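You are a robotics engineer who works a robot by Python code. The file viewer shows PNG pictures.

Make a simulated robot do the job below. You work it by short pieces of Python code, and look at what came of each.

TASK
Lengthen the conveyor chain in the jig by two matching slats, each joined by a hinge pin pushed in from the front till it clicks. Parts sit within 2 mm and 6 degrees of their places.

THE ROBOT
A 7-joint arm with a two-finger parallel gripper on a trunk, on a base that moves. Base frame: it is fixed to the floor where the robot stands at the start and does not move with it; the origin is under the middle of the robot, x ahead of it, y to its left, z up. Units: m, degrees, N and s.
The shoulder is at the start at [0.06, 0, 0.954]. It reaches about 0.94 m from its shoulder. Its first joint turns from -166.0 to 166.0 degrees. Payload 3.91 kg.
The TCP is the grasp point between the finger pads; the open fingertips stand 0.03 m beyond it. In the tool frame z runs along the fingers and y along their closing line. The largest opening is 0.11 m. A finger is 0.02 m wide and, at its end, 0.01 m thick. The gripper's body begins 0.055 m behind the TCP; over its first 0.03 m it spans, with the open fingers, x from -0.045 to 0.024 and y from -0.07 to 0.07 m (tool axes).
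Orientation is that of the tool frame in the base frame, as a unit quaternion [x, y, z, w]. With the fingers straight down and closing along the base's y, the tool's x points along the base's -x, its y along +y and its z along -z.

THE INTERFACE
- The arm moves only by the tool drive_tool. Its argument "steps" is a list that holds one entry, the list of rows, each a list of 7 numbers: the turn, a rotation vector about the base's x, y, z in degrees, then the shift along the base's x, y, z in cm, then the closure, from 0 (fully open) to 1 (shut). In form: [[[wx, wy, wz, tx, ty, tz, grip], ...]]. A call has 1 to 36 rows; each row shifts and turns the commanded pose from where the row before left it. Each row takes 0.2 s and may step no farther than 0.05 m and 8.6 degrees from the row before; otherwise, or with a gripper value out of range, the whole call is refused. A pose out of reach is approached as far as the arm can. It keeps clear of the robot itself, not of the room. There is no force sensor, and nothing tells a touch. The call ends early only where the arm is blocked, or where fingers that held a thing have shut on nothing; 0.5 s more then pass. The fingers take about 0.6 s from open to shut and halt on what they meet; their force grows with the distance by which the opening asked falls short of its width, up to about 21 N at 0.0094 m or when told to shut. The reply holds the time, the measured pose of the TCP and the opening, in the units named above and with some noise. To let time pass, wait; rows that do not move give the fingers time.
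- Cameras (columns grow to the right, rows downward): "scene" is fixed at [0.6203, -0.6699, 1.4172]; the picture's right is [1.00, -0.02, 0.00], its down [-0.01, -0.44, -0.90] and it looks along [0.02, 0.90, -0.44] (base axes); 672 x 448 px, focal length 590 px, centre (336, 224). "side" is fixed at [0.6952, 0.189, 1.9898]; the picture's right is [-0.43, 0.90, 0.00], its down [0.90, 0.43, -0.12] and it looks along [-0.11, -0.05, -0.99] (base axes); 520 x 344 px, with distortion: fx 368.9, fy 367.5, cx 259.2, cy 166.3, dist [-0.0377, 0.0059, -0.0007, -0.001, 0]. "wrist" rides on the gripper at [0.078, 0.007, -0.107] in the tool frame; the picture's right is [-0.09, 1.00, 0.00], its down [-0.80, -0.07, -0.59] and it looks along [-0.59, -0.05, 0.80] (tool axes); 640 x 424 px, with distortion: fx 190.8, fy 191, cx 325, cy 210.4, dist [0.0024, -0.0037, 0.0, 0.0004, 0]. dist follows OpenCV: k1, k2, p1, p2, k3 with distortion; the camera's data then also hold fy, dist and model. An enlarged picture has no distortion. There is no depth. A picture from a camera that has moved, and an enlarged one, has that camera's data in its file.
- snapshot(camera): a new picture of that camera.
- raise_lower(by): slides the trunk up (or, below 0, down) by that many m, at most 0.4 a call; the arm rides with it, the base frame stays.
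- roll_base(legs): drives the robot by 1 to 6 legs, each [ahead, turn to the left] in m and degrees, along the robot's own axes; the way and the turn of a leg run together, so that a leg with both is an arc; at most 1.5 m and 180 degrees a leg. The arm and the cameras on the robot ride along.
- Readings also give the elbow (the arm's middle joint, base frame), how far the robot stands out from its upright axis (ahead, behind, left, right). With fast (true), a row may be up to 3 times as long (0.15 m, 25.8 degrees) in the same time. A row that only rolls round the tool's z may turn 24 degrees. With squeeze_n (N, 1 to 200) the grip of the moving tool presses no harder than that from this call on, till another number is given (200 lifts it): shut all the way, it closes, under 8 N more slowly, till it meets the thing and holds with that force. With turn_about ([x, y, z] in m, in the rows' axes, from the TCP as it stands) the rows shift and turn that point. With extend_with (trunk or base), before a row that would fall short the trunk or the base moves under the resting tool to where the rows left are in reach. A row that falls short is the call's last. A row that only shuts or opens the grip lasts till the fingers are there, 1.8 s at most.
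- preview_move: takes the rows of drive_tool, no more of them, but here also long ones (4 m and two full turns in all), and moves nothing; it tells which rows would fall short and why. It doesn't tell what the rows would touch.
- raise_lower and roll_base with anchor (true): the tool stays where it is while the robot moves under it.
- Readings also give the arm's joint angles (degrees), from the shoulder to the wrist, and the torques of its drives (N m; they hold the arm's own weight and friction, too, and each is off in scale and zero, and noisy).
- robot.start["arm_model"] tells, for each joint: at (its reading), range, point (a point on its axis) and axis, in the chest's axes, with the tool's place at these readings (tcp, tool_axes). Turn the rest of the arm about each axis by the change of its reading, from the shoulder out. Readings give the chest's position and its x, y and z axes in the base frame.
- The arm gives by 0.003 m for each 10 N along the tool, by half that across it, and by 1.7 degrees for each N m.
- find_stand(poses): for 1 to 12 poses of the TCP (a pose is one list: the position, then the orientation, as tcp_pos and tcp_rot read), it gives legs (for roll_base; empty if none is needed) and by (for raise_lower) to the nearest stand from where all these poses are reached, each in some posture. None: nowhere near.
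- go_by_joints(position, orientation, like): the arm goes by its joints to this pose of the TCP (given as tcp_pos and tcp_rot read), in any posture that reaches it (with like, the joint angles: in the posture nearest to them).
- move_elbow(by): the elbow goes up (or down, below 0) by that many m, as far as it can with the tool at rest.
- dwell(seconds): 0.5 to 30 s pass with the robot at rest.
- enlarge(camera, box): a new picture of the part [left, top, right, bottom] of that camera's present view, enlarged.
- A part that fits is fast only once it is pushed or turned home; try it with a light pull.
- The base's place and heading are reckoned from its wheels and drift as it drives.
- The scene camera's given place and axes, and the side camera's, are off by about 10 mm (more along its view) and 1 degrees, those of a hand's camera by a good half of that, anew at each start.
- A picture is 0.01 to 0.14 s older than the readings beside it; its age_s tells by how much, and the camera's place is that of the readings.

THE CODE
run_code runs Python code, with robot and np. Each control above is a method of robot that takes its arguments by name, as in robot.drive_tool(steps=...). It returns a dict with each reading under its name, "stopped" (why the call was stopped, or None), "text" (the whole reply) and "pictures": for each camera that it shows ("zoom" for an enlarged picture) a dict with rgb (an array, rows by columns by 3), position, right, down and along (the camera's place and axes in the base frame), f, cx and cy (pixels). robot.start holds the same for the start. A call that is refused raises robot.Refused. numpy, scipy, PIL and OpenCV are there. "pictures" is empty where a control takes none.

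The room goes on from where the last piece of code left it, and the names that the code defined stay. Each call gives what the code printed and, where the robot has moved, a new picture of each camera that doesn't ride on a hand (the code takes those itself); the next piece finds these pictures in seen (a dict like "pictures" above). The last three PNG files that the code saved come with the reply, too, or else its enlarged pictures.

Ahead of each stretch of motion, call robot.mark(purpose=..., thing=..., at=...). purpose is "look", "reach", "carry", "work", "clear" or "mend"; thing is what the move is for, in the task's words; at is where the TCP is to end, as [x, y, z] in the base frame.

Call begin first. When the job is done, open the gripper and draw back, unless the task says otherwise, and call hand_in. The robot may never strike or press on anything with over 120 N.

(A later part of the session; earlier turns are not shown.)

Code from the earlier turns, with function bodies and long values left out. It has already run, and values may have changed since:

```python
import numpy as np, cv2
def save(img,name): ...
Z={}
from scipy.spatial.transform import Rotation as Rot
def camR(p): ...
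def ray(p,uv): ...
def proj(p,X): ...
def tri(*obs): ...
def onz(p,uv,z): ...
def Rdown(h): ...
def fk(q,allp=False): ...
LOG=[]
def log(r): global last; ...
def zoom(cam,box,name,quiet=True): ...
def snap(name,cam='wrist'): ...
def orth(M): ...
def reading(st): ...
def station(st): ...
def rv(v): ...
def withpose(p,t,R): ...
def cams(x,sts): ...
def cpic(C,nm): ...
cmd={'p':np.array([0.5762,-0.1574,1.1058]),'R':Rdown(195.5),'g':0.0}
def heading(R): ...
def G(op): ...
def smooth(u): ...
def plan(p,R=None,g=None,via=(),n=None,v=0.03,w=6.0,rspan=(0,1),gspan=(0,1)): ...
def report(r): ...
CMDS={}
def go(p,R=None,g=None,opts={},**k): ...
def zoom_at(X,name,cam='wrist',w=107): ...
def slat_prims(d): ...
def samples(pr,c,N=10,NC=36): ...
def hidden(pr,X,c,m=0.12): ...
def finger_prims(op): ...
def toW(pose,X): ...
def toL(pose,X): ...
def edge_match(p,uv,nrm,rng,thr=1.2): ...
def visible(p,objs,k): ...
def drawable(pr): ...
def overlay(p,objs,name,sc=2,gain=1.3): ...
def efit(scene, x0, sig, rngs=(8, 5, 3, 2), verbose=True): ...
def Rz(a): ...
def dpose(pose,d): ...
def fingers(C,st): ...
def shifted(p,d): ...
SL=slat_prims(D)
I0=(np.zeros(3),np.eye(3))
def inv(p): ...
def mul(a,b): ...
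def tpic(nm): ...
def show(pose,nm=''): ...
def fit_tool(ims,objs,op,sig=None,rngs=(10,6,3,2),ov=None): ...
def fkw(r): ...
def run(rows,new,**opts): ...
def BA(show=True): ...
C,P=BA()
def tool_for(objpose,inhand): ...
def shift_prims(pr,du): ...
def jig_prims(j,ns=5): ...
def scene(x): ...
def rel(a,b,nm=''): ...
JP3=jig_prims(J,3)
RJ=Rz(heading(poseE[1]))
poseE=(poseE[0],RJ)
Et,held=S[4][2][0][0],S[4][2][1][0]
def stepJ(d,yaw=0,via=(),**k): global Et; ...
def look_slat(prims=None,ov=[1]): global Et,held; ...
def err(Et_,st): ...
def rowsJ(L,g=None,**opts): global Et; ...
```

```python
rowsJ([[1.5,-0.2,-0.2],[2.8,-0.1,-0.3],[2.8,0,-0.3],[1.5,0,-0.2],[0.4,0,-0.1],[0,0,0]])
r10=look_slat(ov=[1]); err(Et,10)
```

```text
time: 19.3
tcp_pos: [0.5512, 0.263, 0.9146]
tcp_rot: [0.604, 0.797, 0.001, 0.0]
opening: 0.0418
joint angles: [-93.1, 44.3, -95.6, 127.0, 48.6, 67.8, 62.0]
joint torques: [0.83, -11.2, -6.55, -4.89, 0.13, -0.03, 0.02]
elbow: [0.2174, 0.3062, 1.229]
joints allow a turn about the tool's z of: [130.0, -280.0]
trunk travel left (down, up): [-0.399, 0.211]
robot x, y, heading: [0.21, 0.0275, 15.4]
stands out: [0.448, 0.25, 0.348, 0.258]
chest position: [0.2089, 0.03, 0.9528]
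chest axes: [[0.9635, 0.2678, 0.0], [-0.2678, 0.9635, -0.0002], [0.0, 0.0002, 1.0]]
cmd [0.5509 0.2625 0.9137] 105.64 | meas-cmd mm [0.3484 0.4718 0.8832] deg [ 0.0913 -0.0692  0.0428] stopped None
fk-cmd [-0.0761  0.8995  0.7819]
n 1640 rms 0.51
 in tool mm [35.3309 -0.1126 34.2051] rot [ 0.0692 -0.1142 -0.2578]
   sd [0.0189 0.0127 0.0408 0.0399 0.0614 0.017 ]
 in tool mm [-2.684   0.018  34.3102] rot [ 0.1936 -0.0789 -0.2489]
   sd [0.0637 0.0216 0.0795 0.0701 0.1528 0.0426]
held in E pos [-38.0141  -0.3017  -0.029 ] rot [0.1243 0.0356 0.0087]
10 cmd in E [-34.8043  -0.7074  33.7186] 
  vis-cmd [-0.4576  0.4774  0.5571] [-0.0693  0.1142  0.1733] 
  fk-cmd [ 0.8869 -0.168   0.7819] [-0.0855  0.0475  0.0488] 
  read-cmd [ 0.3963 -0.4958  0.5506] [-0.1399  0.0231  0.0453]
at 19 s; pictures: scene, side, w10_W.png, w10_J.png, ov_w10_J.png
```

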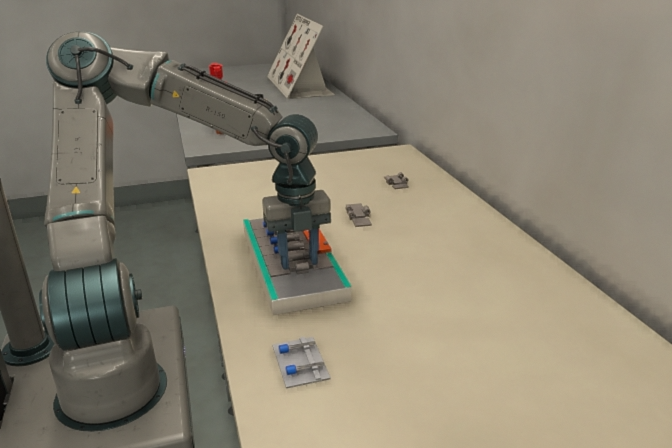

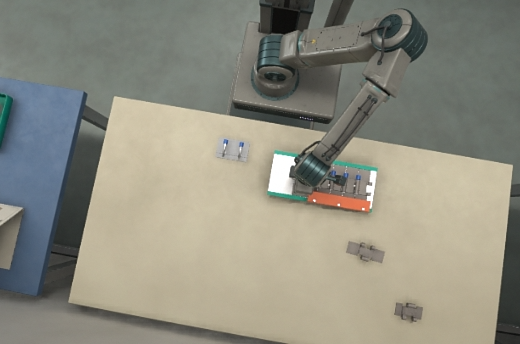

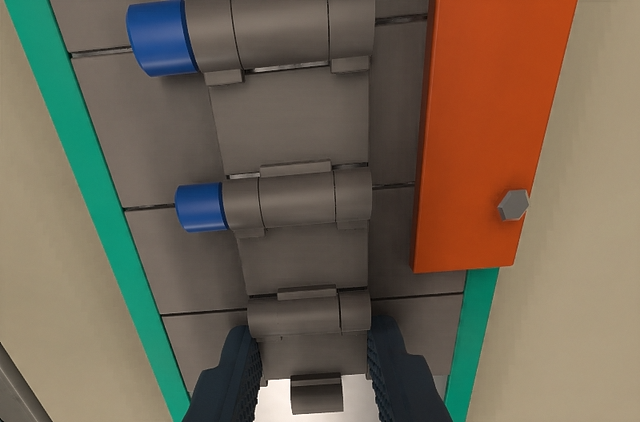

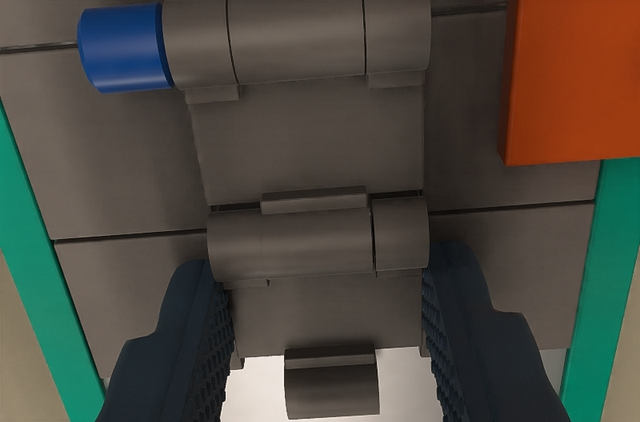

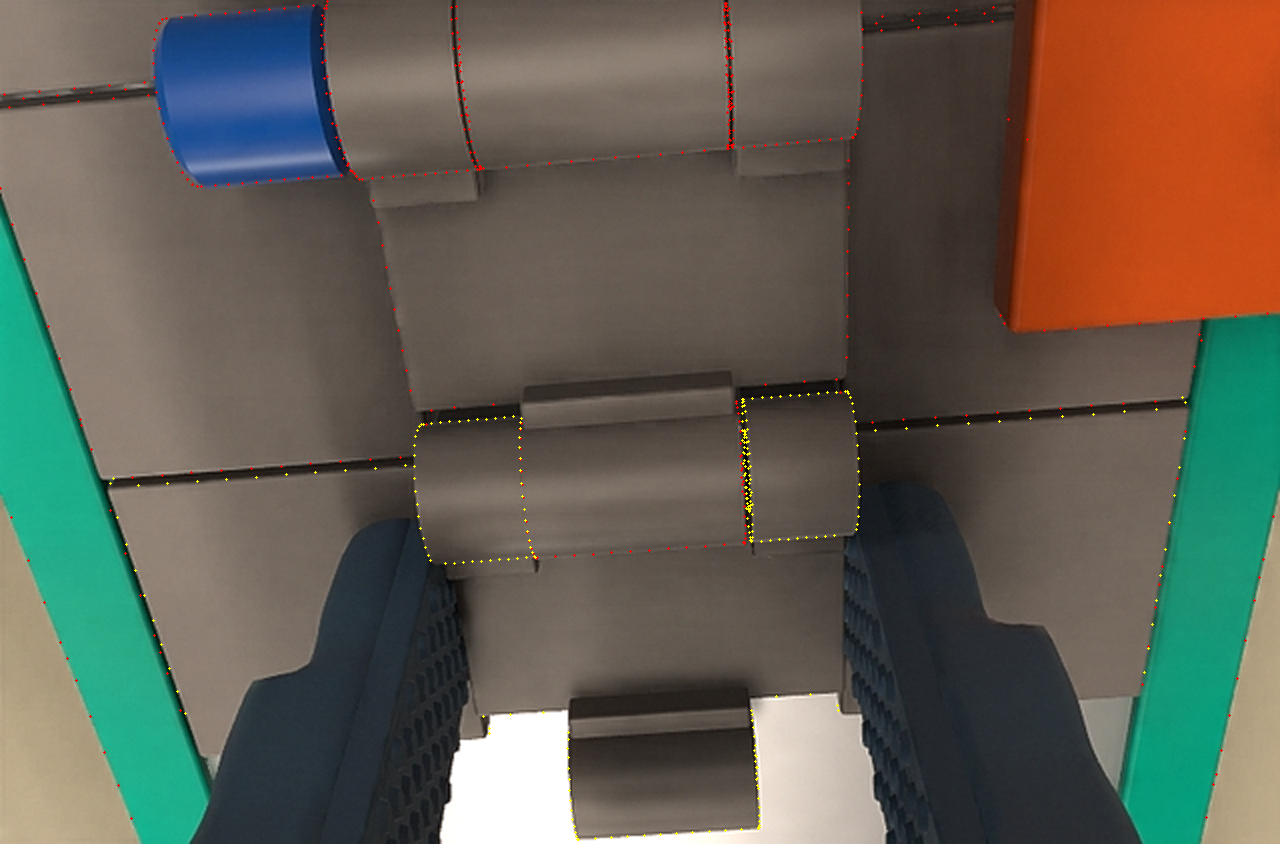

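```python
PN=dict(HL=14.,HR=6.5,SR=3.0,SLn=42.,TL=4.,TR=1.5)
def pin_prims(d):
    c=0.7
    return [('cyl',0,0,d['HR'],c,d['HL']-c,0),('cyl',0,0,d['HR']-c,0,d['HL'],0),('cyl',0,0,d['SR'],-d['SLn']+d['TL'],0,-1),('cyl',0,0,d['TR'],-d['SLn'],-d['SLn']+.3,0)]
hc=(P['h1']+P['h2']+P['h3']+P['h4'])/4; poseH=(hc,Rz(105.56))
HP=[('box',(-50,-32.3,-3),(50,32.3,0))]
CP={nm:cpic(C,nm) for nm in['w1_pins','t_pins','s_pins']}
sh1=tri((CP['t_pins'],(201,125)),(CP['s_pins'],(281,262)))[0]; sh2=tri((CP['t_pins'],(324.5,146)),(CP['s_pins'],(237,138)))[0]
print(sh1,sh2,toL(poseH,sh1),toL(poseH,sh2)); pk=list(PN)
def scene(x):
    pp=pin_prims(dict(zip(pk,x[18:])))
    o=[(dpose((sh1,RJ),x[:6]),pp),(dpose((sh2,RJ),x[6:12]),pp),(dpose(poseH,x[12:18]),[('box',(-x[24],-x[25],-x[26]),(x[24],x[25],0))])]
    return [(nm,shifted(CP[nm],x[27+2*i:29+2*i]),o) for i,nm in enumerate(CP)]
x,sd=efit(scene,[0]*18+[PN[k] for k in pk]+[50,32.3,3]+[0]*6,[1,1,1,2,.01,2]*2+[1,1,1,.1,.1,1]+[1]*9+[.7]*6)
print(x[:18].reshape(-1,6),x[24:]); print({k:round(float(v),2) for k,v in zip(pk,x[18:])})
S=scene(x); pin1,pin2,poseH=[o[0] for o in S[0][2]]; HP=S[0][2][2][1]; PN.update(zip(pk,map(float,x[18:]))); PP=pin_prims(PN)
rel(poseH,pin1);rel(poseH,pin2); print(pin1[0],pin2[0],poseH[0])
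for i in range(3): overlay(S[i][1],S[i][2],'ov%d'%i,gain=1)
gp=toW(pin2,[0,12.5,26]); hv=gp+[0,0,0.03]; p0=cmd['p']
rows,new=plan(hv,Rdown(195.56),G(0.035),via=[p0+[0,0,0.03],p0+[0,-0.01,0.06],hv+[0,0.03,0.05],hv+[0,0,0.015]],n=22,rspan=(0.12,0.95),gspan=(0.2,0.8))
print(np.abs(rows).max(0)); print(robot.preview_move(steps=[rows+[[0,0,0,0,0,-3,0.7]]])['text'])
```

```text
[0.554  0.0054 0.8598] [0.5406 0.0535 0.8597] [-24.8012  12.6476   7.3257] [25.189 12.671  7.208]
n 1546 rms 0.646
[[-0.0697 -0.0554 -0.2358  0.2562 -0.      0.3485]
 [ 0.1246 -0.1957 -0.1749  0.3287 -0.      0.7453]
 [ 0.0474  0.0577  0.1741  0.0005 -0.1069 -0.0944]] [49.7027 32.1347  0.0989  0.0459 -0.3606 -0.6     0.0916 -0.3287 -0.0814]
{'HL': 13.84, 'HR': 6.55, 'SR': 3.04, 'SLn': 43.06, 'TL': 4.01, 'TR': 0.88}
 pos [-24.926   12.4935   6.9622] rot [0.256  0.1071 0.4426]
 pos [25.2585 12.4592  6.8117] rot [0.3288 0.1071 0.8394]
[0.5541 0.0053 0.8596] [0.5408 0.0537 0.8595] [0.5595 0.0327 0.8527]
[0.     0.     7.3659 0.2425 1.909  1.2494 1.    ]
every row is in reach
at 19 s; pictures: scene, side, ov0.png, ov1.png, ov2.png
```

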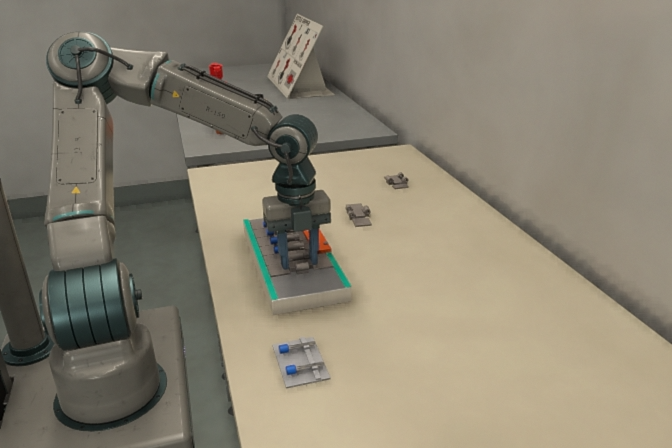

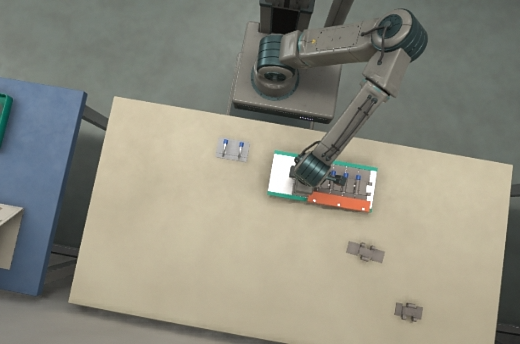

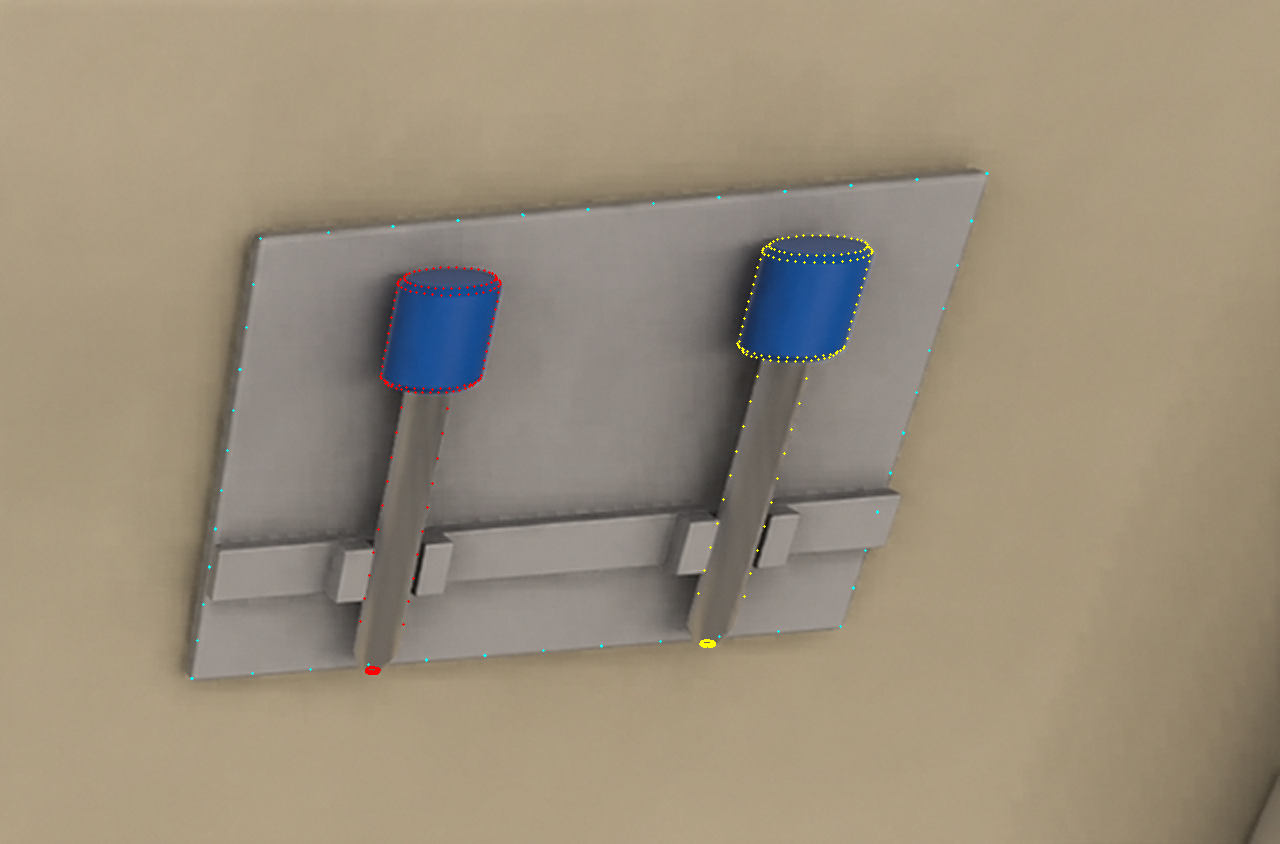

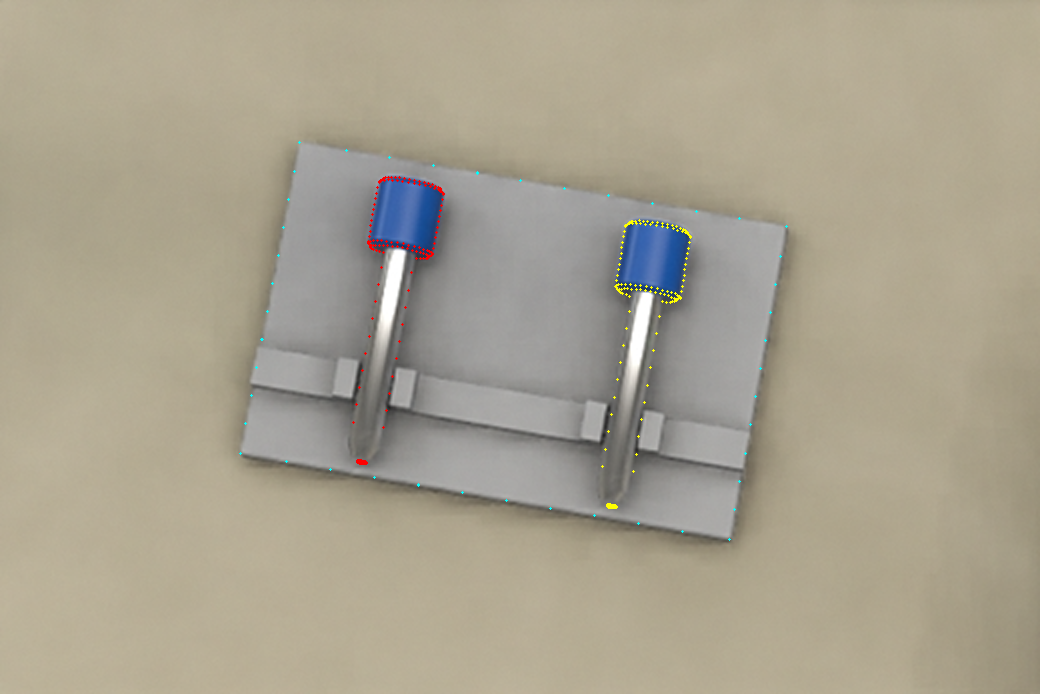

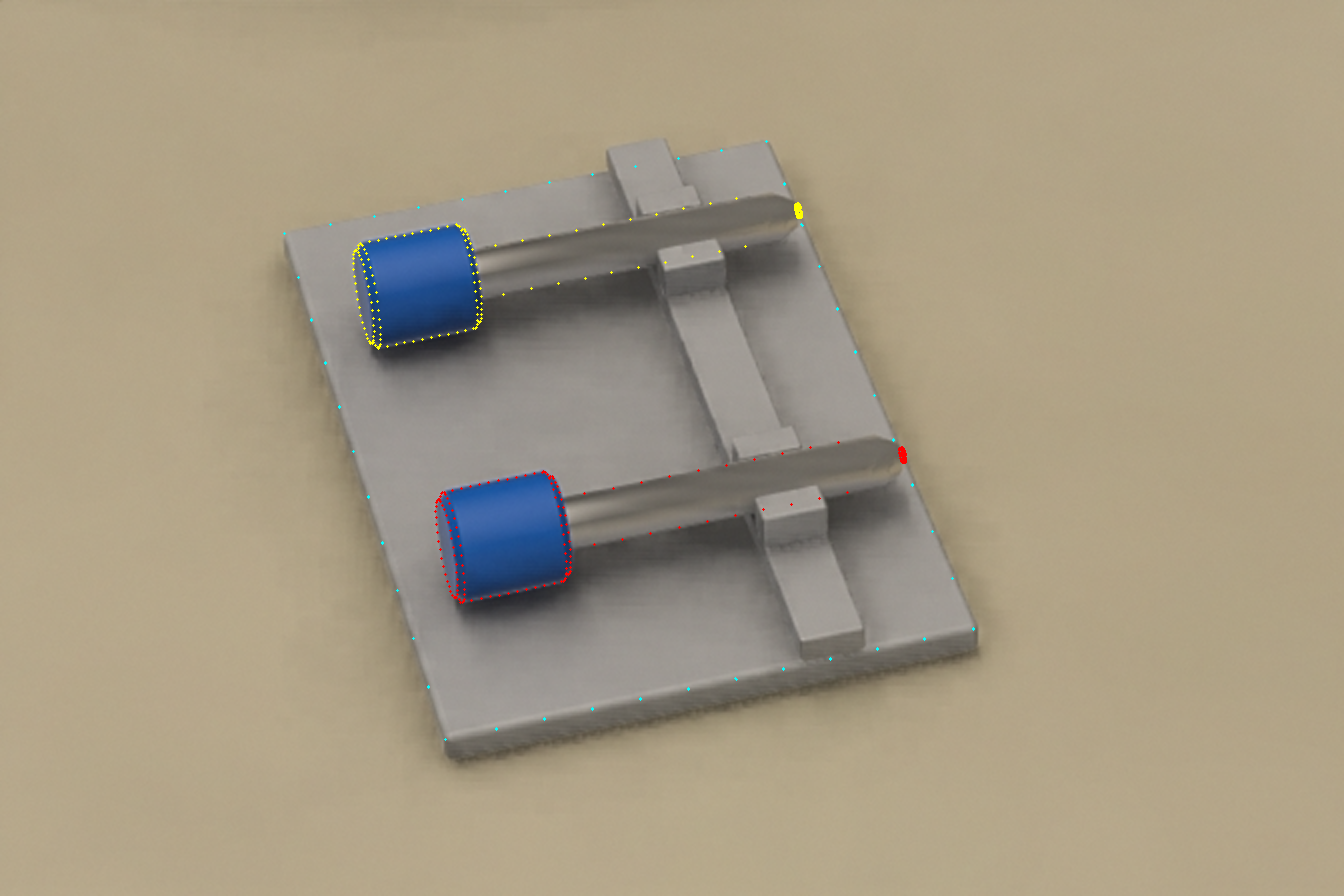

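```python
robot.mark(purpose='clear',thing='first matching slat',at=[float(v) for v in cmd['p']+[0,0,0.03]])
rowsJ([[0,0,0,G(0.054)],[0,0,3],[0,0,9],[0,0,11],[0,0,7]])
gp=toW(pin2,[0,12.5,26]); hv=gp+[0,0,0.018]; p0=cmd['p']
rows,new=plan(hv,Rdown(195.8),G(0.034),via=[p0+[0,-0.01,0.025],hv+[0,0.03,0.055],hv+[0,0,0.015]],n=19,rspan=(0.02,0.92),gspan=(0.2,0.8))
rows+=[[0,0,0,0,0,0,new['g']]]
print(np.abs(rows).max(0))
robot.mark(purpose='reach',thing='first hinge pin',at=[float(v) for v in gp])
run(rows,new)
zoom_at(toW(poseE,[-25,0,10]),'s12_J','scene',w=90)
zoom_at(toW(poseH,[0,0,0]),'w12_H',w=200)
zoom_at(toW(pin2,[0,-10,0]),'w12_P',w=107)
```

```text
time: 20.9
tcp_pos: [0.5501, 0.2615, 0.9461]
tcp_rot: [0.604, 0.797, 0.001, 0.001]
opening: 0.0538
joint angles: [-95.3, 43.3, -100.0, 124.4, 45.3, 71.6, 63.9]
joint torques: [0.29, -10.56, -6.7, -5.7, -0.01, 0.06, 0.11]
elbow: [0.2131, 0.2977, 1.2344]
joints allow a turn about the tool's z of: [130.0, -280.0]
trunk travel left (down, up): [-0.399, 0.211]
robot x, y, heading: [0.21, 0.0275, 15.4]
stands out: [0.448, 0.25, 0.341, 0.258]
chest position: [0.2089, 0.03, 0.9528]
chest axes: [[0.9635, 0.2678, 0.0], [-0.2678, 0.9635, -0.0001], [0.0, 0.0001, 1.0]]
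cmd [0.5509 0.2625 0.9437] 105.64 | meas-cmd mm [-0.7516 -1.0282  2.3832] deg [ 0.0221 -0.1605  0.0428] stopped None
fk-cmd [0.2302 0.7014 1.5696]
[0.     0.     7.9011 0.2478 1.9699 1.139  0.6909]
time: 25.1
tcp_pos: [0.5301, 0.0489, 0.9031]
tcp_rot: [-0.136, 0.991, 0.001, -0.001]
opening: 0.0351
joint angles: [-104.9, 12.6, -124.8, 142.8, 14.6, 45.6, -31.1]
joint torques: [0.54, 1.75, -1.65, -5.93, 0.14, 0.01, 0.07]
elbow: [0.2627, 0.1157, 1.3261]
joints allow a turn about the tool's z of: [270.0, -150.0]
trunk travel left (down, up): [-0.399, 0.211]
robot x, y, heading: [0.21, 0.0275, 15.4]
stands out: [0.374, 0.25, 0.258, 0.258]
chest position: [0.209, 0.0299, 0.953]
chest axes: [[0.9635, 0.2678, -0.0001], [-0.2678, 0.9635, 0.0001], [0.0001, 0.0, 1.0]]
cmd [0.5289 0.0502 0.9036] 195.8 | meas-cmd mm [ 1.2026 -1.329  -0.5006] deg [ 0.0977  0.1292 -0.1716] stopped None
fk-cmd [0.1254 1.2418 0.7236]
at 25 s; pictures: scene, side, s12_J.png, w12_H.png, w12_P.png
```

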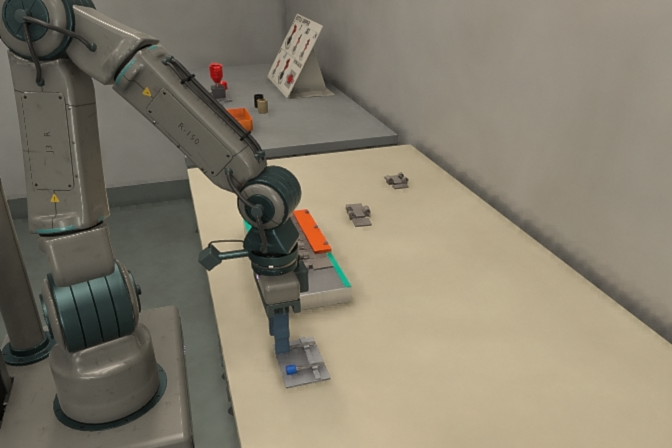

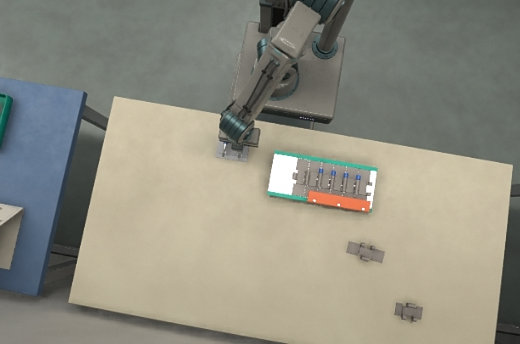

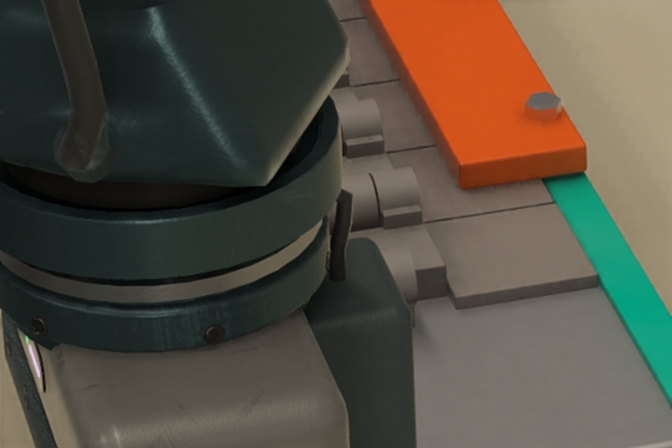

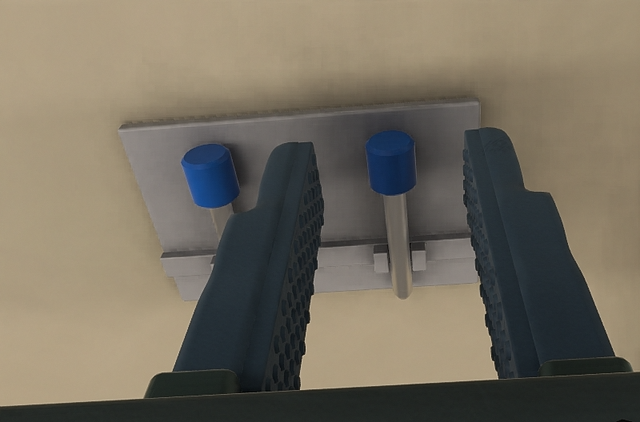

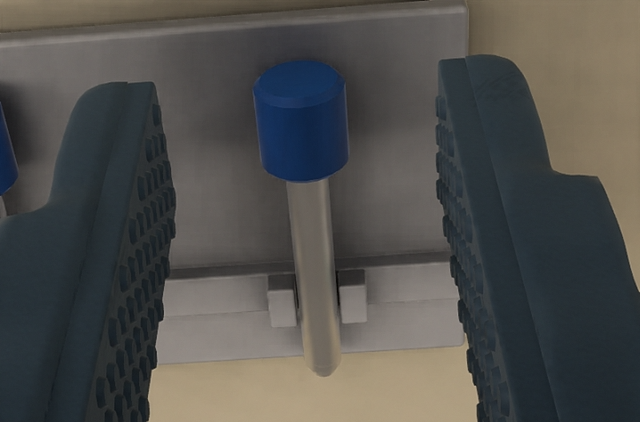

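```python
T12=station(12); H12=mul(inv(T12),poseH); p1H=mul(inv(poseH),pin1); p2H=mul(inv(poseH),pin2)
HP=[('box',(-49.8,-32.2,-3),(49.8,32.2,0)),('occ',(-50,-22,0),(50,-14,4))]
def scene(x):
    H=dpose(H12,x[:6]); o=[(mul(H,dpose(p2H,x[6:12])),PP),(mul(H,dpose(p1H,x[12:18])),PP),(H,HP),(I0,finger_prims(.0351))]
    return [(nm,tpic(nm),o) for nm in('w12_H','w12_P')]
x,sd=efit(scene,np.zeros(18),[2,2,2,.2,.2,1]+[.2,.2,.1,.2,.01,.5]*2,rngs=(10,6,3,2)); print(x.reshape(-1,6),sd[:6])
S=scene(x); pt=S[0][2][0][0]
TJ=(np.zeros(3),np.array([[0,1.,0],[1,0,0],[0,0,-1]]))   # jig-like axes fixed in the tool (u=tool y, v=tool x, w=-tool z)
rel(TJ,pt,'pin shoulder from TCP'); rel(TJ,S[0][2][2][0],'holder')
Tv=mul(poseH,inv(S[0][2][2][0])); print('vis-cmd',1000*RJ.T@(Tv[0]-cmd['p']))
overlay(S[0][1],S[0][2],'ov0'); overlay(S[1][1],S[1][2],'ov1')
zoom_at(toW(poseE,[-19,0,10]),'t12_J','side',w=66)
```

```text
n 554 rms 0.572
[[-1.1342 -1.1472 -0.0677 -0.3226  0.1031  0.0658]
 [-0.1068 -0.3142  0.0069 -0.1338  0.     -0.3591]
 [ 0.0788 -0.1103  0.0027 -0.0343  0.     -0.1264]] [0.1125 0.1048 0.1761 0.1216 0.1535 0.1168]
pin shoulder from TCP pos [ -0.3515 -12.9396 -44.2958] rot [-0.2285  0.2415  0.3731]
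holder pos [-25.5461 -25.0861 -50.9646] rot [-0.4238  0.1327 -0.1066]
vis-cmd [ 0.2219 -0.0538  0.3253]
at 25 s; pictures: ov0.png, ov1.png, t12_J.png
```

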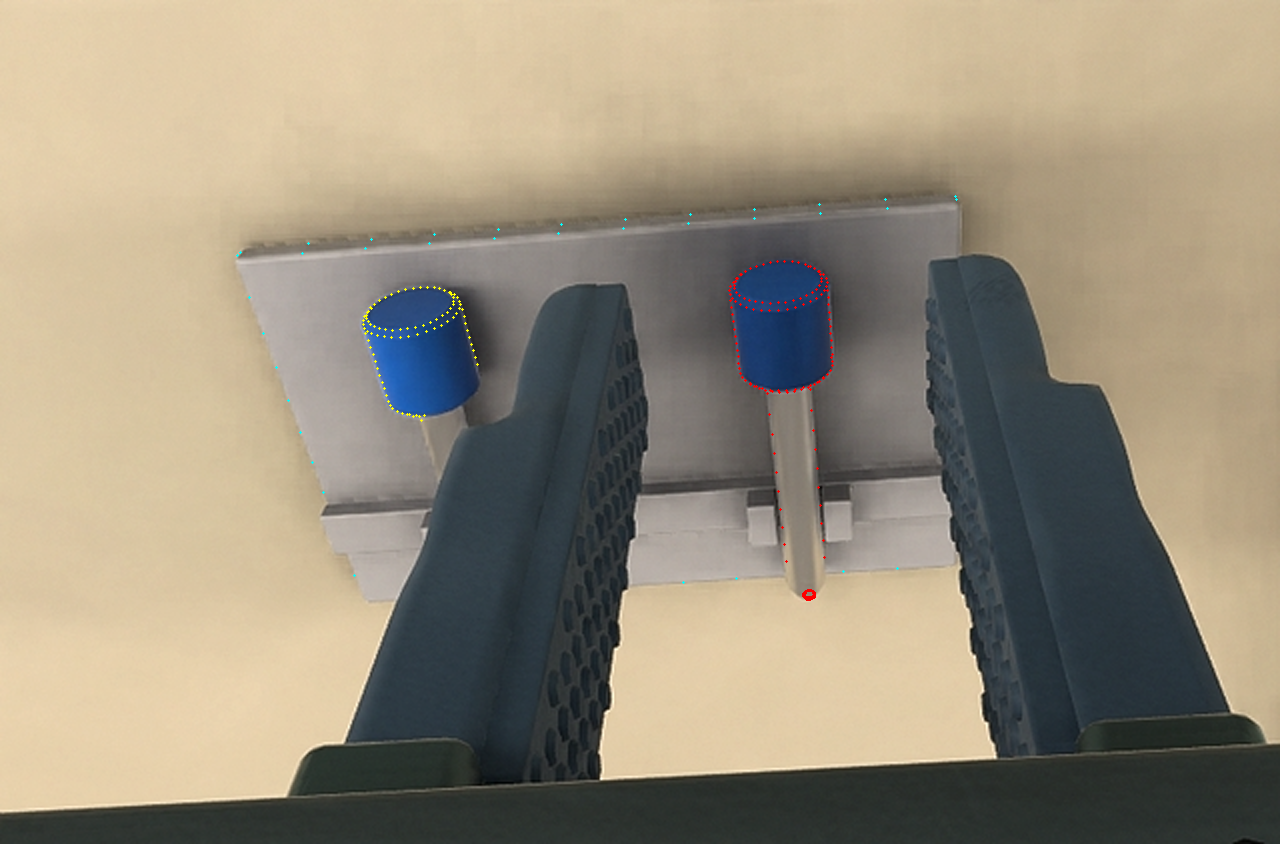

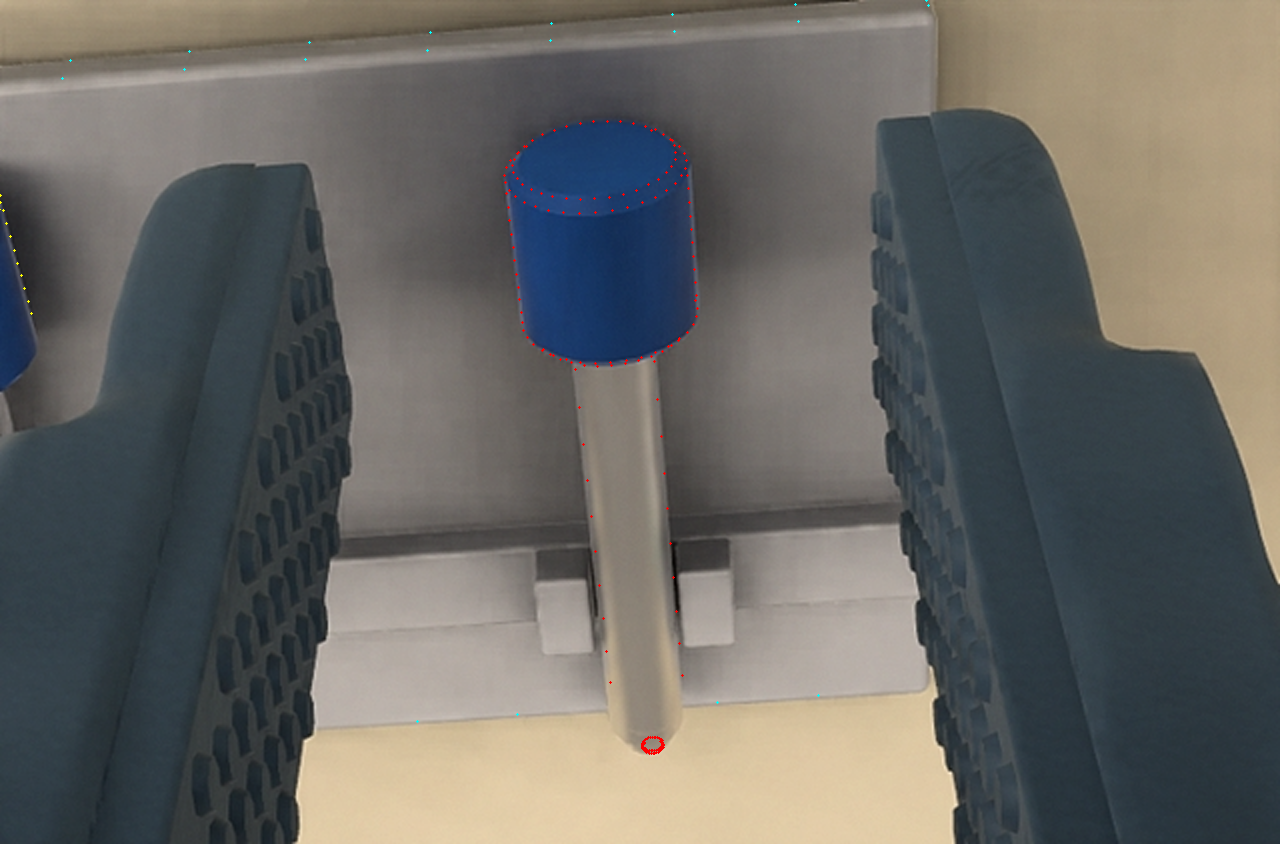

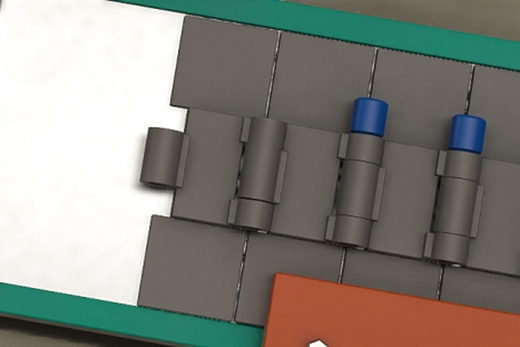

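```python
rows,new=plan(cmd['p']+RJ@np.array([-0.25,-0.7,-18.7])/1000,g=G(0.021),n=5)
rows+=[[0,0,0,0,0,0,new['g']],[0,0,0,0,0,0,1.0]]; new['g']=1.0
run(rows,new)
zoom_at(toW(poseH,[0,0,0]),'w13_H',w=220)
zoom_at(toW(pin2,[0,-12,0]),'w13_P',w=107)
zoom_at(toW(pin2,[0,-12,5]),'s13_P','scene',w=70)
H13=mul(mul(inv((cmd['p'],cmd['R'].as_matrix())),(CMDS[12]['p'],CMDS[12]['R'].as_matrix())),S[0][2][2][0])
def fp(op):
    h=op*500; pr=[]
    for s in(-1,1):
        a,b=sorted((s*(h+.2),s*(h+11.5))); pr.append(('occ',(-10.5,a,0),(10.5,b,30.7)))
        a,b=sorted((s*(h+.2),s*(h+17))); pr.append(('occ',(-11,a,-60),(11,b,9)))
    pr.append(('occ',(-45,-72,-90),(26,72,-53))); return pr
finger_prims=fp
def scene(x):
    H=dpose(H13,x[:6]); o=[(mul(H,dpose(p2H,x[6:12])),PP),(mul(H,dpose(p1H,x[12:18])),PP),(H,HP),(I0,finger_prims(last['opening']))]
    Tw=mul(poseH,inv(H))
    return [(nm,tpic(nm),o) for nm in('w13_H','w13_P')]+[('s13_P',cpic(C,'s13_P'),[(mul(Tw,a),b) for a,b in o])]
x,sd=efit(scene,np.zeros(18),[2,2,2,.2,.2,1]+[1,1,1,1,.01,1]+[.1,.1,.1,.1,.01,.2],rngs=(10,6,3,2)); print(x.reshape(-1,6),sd[:12])
S=scene(x); pt=S[0][2][0][0]
rel(TJ,pt,'pin shoulder from TCP'); rel(TJ,S[0][2][2][0],'holder')
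overlay(S[1][1],S[1][2],'ov1'); overlay(S[2][1],S[2][2],'ov2')
```

```text
time: 27.1
tcp_pos: [0.5297, 0.0492, 0.8852]
tcp_rot: [-0.139, 0.99, 0.001, -0.003]
opening: 0.012
joint angles: [-102.3, 8.1, -120.2, 144.2, 11.0, 40.7, -27.1]
joint torques: [0.68, 1.88, -0.99, -5.62, 0.05, 0.02, 0.05]
elbow: [0.2796, 0.0923, 1.3329]
joints allow a turn about the tool's z of: [270.0, -150.0]
trunk travel left (down, up): [-0.399, 0.211]
robot x, y, heading: [0.21, 0.0275, 15.4]
stands out: [0.375, 0.25, 0.258, 0.258]
chest position: [0.2089, 0.0299, 0.953]
chest axes: [[0.9635, 0.2678, 0.0], [-0.2678, 0.9635, -0.0001], [0.0, 0.0001, 1.0]]
cmd [0.5296 0.0502 0.8849] 195.8 | meas-cmd mm [ 0.0612 -0.9759  0.2994] deg [0.0663 0.3564 0.1846] stopped None
fk-cmd [ 0.5407  0.9304 -0.0389]
n 737 rms 0.639
[[ 0.0498  0.1377  0.1625 -0.1188  0.1026 -1.3109]
 [-0.2308  0.2189 -0.1793 -0.8298 -0.      0.9198]
 [ 0.0323  0.0592  0.0778 -0.0788 -0.     -0.0405]] [0.0854 0.1086 0.1293 0.1096 0.1317 0.0958 0.0945 0.0426 0.1048 0.1073 0.01   0.1025]
pin shoulder from TCP pos [  0.1144 -12.134  -25.6882] rot [-1.0392  0.3435  0.3426]
holder pos [-25.2427 -24.2483 -32.1033] rot [-0.5441  0.2306 -1.4178]
at 27 s; pictures: scene, side, s13_P.png, ov1.png, ov2.png
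```

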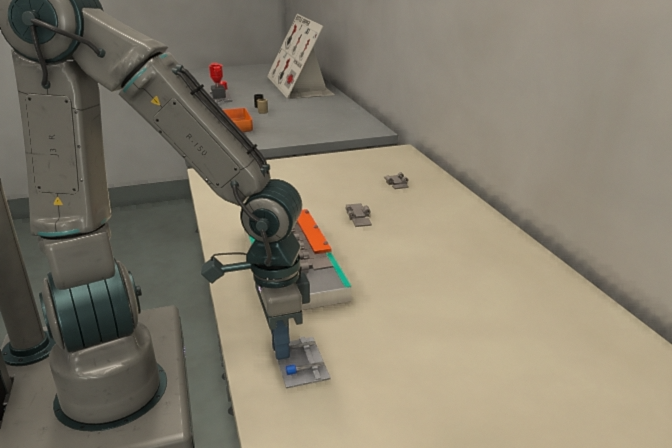

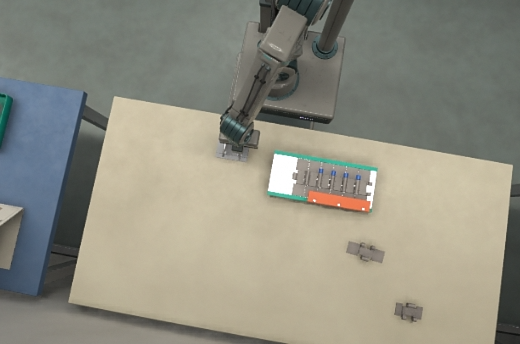

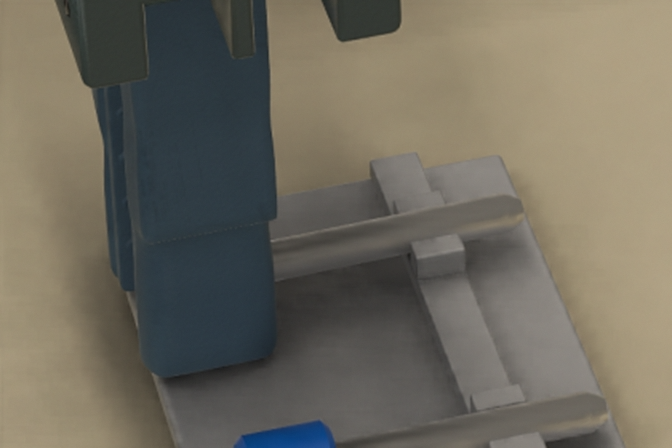

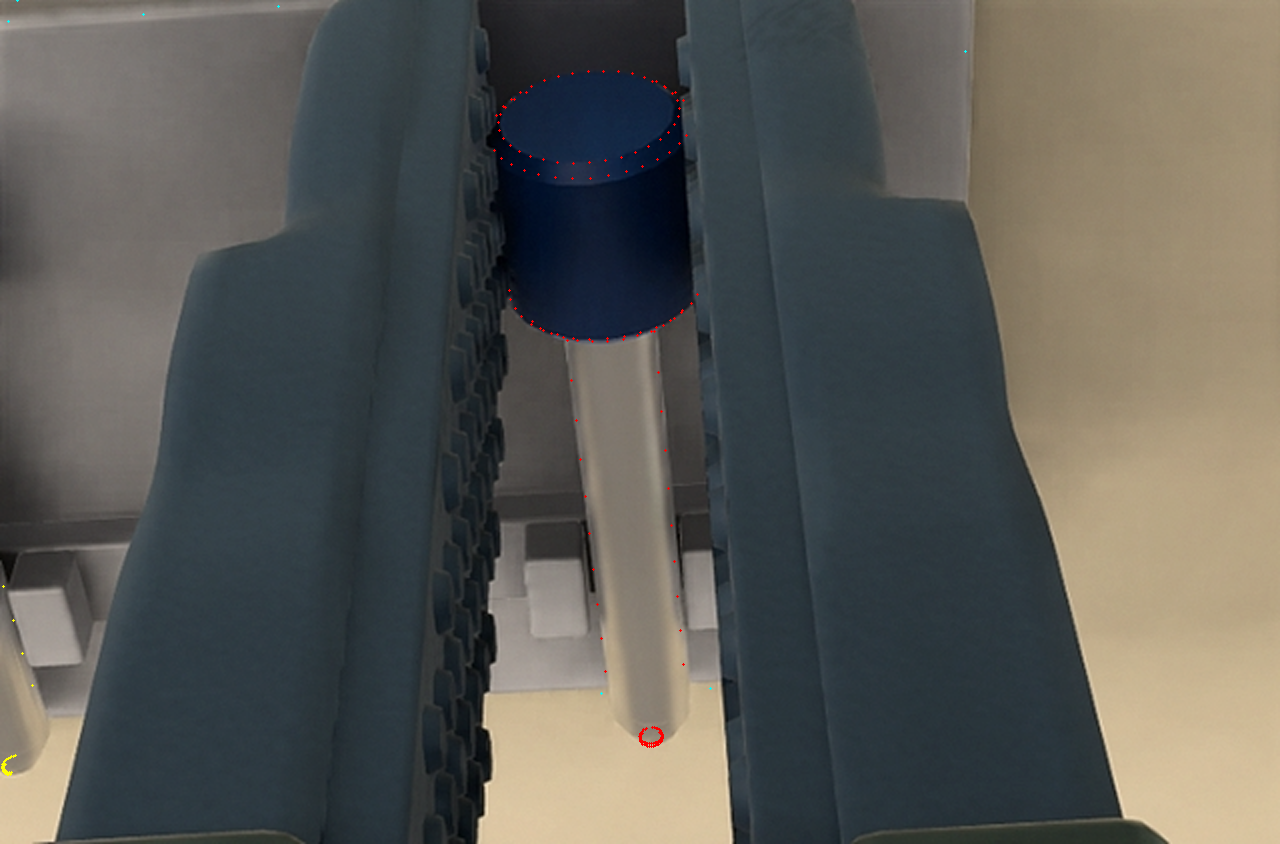

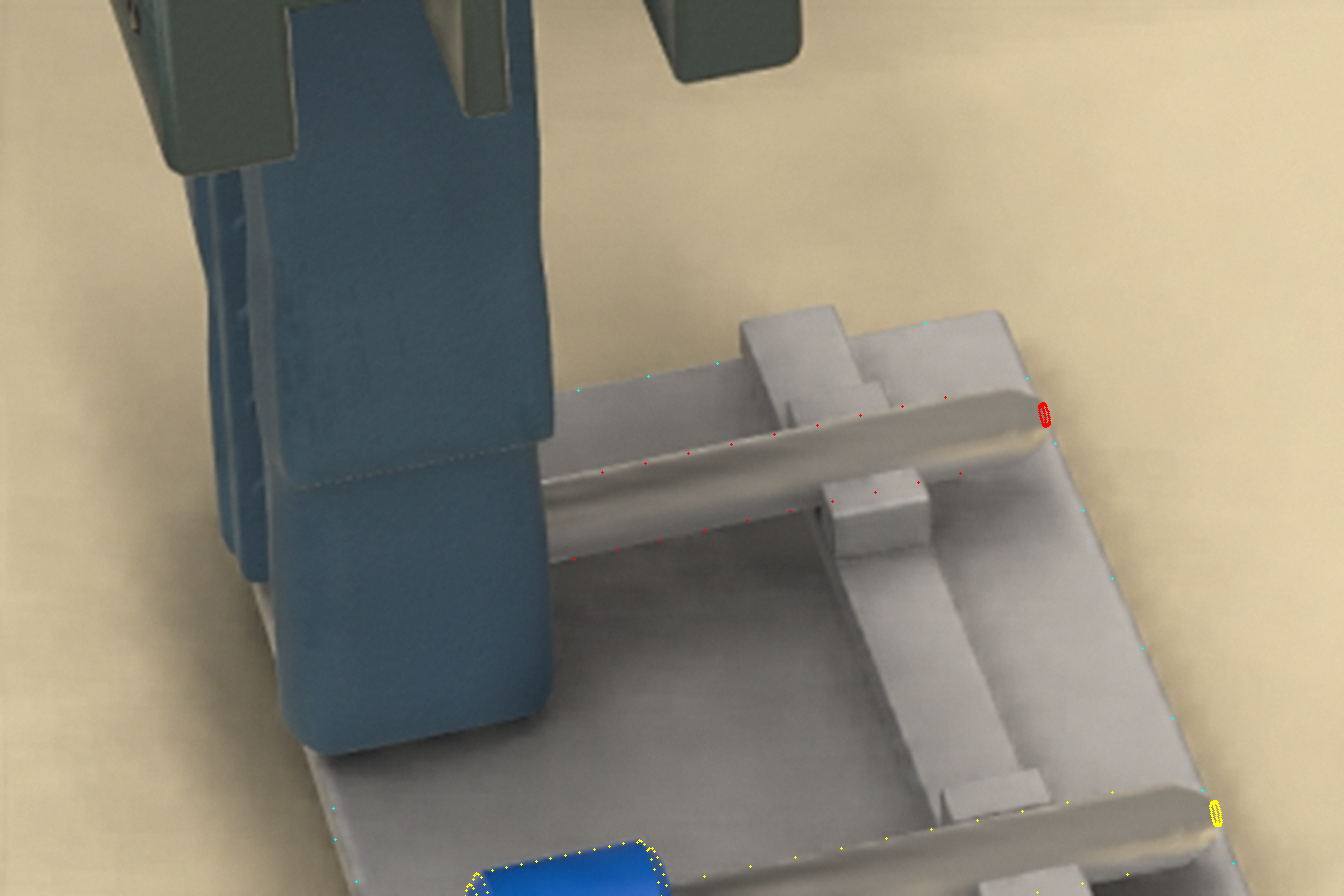

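```python
pre=toW(poseE,[-19.0+0.2,80-0.3,37.45-0.6-0.3]); p0=cmd['p']
rows,new=plan(pre,Rdown(195.3),via=[p0+[0,0,0.03],p0+RJ@np.array([.015,0.002,0.06]),toW(poseE,[-35,88,55])],n=16)
rows+=[[0,0,0,0,0,0,1.0]]
t=robot.preview_move(steps=[rows])['text']; print(t)
if t.startswith('every'):
    robot.mark(purpose='carry',thing='first hinge pin',at=[float(v) for v in pre])
    run(rows,new)
    zoom('wrist',[190,110,490,270],'w14_W')
    zoom('wrist',[273,172,380,243],'w14_P')
    zoom_at(toW(poseE,[-19,35,10]),'s14_P','scene',w=70)
```

```text
every row is in reach
time: 31.1
tcp_pos: [0.4696, 0.2563, 0.9183]
tcp_rot: [-0.136, 0.991, 0.0, -0.001]
opening: 0.012
joint angles: [-114.7, 40.0, -106.4, 137.2, 43.4, 64.1, -18.8]
joint torques: [0.88, -7.63, -5.37, -5.22, 0.15, -0.09, 0.08]
elbow: [0.1412, 0.2477, 1.2505]
joints allow a turn about the tool's z of: [220.0, -190.0]
trunk travel left (down, up): [-0.399, 0.211]
robot x, y, heading: [0.21, 0.0275, 15.4]
stands out: [0.363, 0.25, 0.309, 0.258]
chest position: [0.2088, 0.0301, 0.953]
chest axes: [[0.9635, 0.2678, 0.0001], [-0.2678, 0.9635, -0.0003], [-0.0001, 0.0002, 1.0]]
cmd [0.4691 0.2564 0.9165] 195.3 | meas-cmd mm [ 0.502  -0.0768  1.7518] deg [-0.0153  0.1135  0.3284] stopped None
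fk-cmd [-0.1074  0.6516  1.046 ]
at 31 s; pictures: scene, side, w14_W.png, w14_P.png, s14_P.png
```

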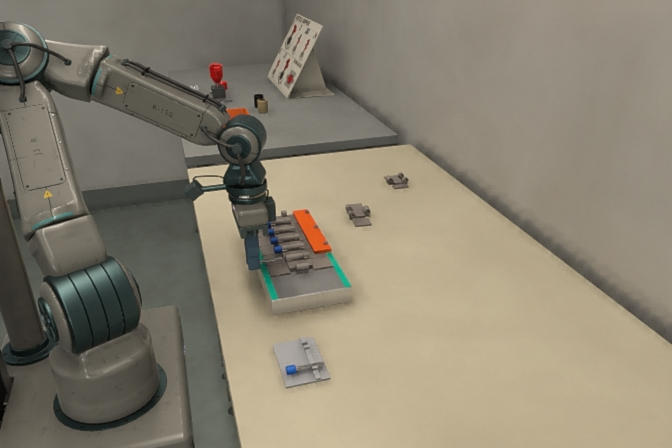

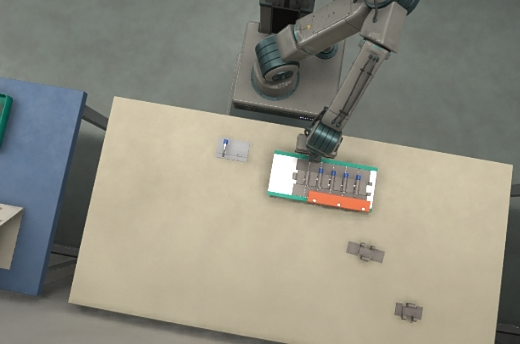

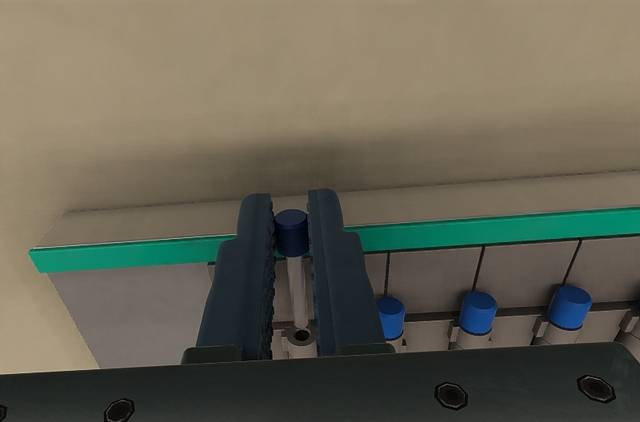

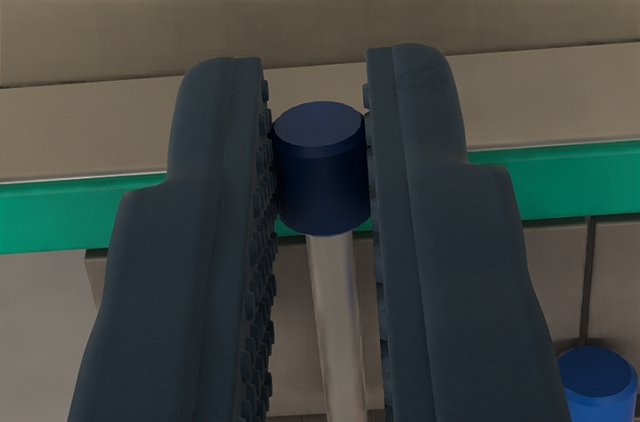

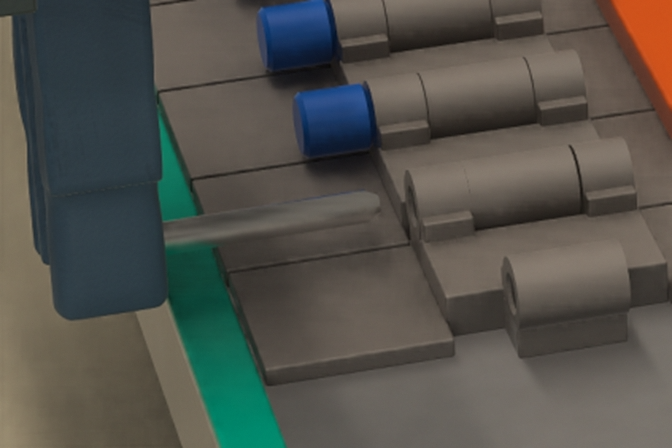

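```python
PN.update(HL=14.0,HR=6.5,SR=3.0,SLn=42.6,TL=3.5,TR=1.3)
def pin_prims(d):
    c=0.8; L=d['SLn']-d['TL']
    return [('cyl',0,0,d['HR'],c,d['HL']-c,0),('cyl',0,0,d['HR']-c,0,d['HL'],0)]+[('cyl',0,0,d['SR'],-L*(i+1)/4,-L*i/4,-1) for i in range(4)]+[('line',(0,-d['SLn'],-.3),(0,-d['SLn'],.3),1)]
PP=pin_prims(PN)
NEW=[(np.array([-.038,-.0003,0]),np.eye(3))]; EXTRA=[]
def look_pin(take=True,hu=-19.05,ov=True):
    global pt,TE
    n=len(LOG); W_,T_,S_=['%s%d_%s'%(a,n,b) for a,b in(('w','W'),('w','T'),('s','P'))]
    if take:
        zoom('wrist',[190,110,490,270],W_); zoom('wrist',[273,186,380,257],T_); zoom_at(toW(poseE,[hu,28,10]),S_,'scene',w=70)
    T0=mul(inv(poseE),station(n)); CS=cpic(C,S_); op=last['opening']; p0=pt; s0=NEW[-1]
    def scene(x):
        T=mul(poseE,dpose(T0,x[:6])); sl=dpose(s0,[x[12],x[13],0,0,0,x[14]])
        o=[(mul(T,dpose(p0,x[6:12])),PP),(mul(poseE,sl),SL),(poseE,JP3+EXTRA),(T,finger_prims(op))]
        cw=mul(T,C['he'])
        return [(nm,withpose(Z[nm],*cw),o) for nm in(W_,T_)]+[(S_,shifted(CS,x[15:17]),o)]
    x,sd=efit(scene,np.zeros(17),[1,1,1,.15,.15,.2]+[.3,1.5,.3,1,.01,.6]+[.5,.5,.4]+[1,1],rngs=(9,6,3,2))
    S=scene(x); TE=dpose(T0,x[:6]); pt=dpose(p0,x[6:12]); NEW[-1]=dpose(s0,[x[12],x[13],0,0,0,x[14]])
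    rel(TJ,pt,'pin in hand'); pe=rel(I0,mul(TE,pt),'pin in E'); print('tip in E',1000*toW(pe,[0,-42.6,0]),'sd',sd[:12]); rel(I0,NEW[-1],'slat'); print('scene shift',x[15:])
    print('tcp in E',1000*TE[0],'cmd',toL(poseE,cmd['p']),'vis-cmd',1000*TE[0]-toL(poseE,cmd['p']))
    if ov:
        for i in (1,2): overlay(S[i][1],S[i][2],'ov%d'%i)
    return pe
pe=look_pin()
```

```text
n 1681 rms 0.621
pin in hand pos [  0.0847 -11.8197 -24.9852] rot [-0.6697  0.345   0.3837]
pin in E pos [-19.1924  69.0021  12.708 ] rot [-0.5292  0.3997  0.4584]
tip in E [-18.8502  26.4053  13.1003] sd [0.087  0.0803 0.1127 0.052  0.0952 0.0477 0.0213 0.084  0.1074 0.1621 0.01   0.059 ]
slat pos [-38.142  -0.275   0.   ] rot [0.     0.     0.0158]
scene shift [ 0.2797 -0.411 ]
tcp in E [-19.268   80.7604  37.7223] cmd [-18.8   79.7   36.55] vis-cmd [-0.468   1.0604  1.1723]
at 31 s; pictures: s14_P.png, ov1.png, ov2.png
```

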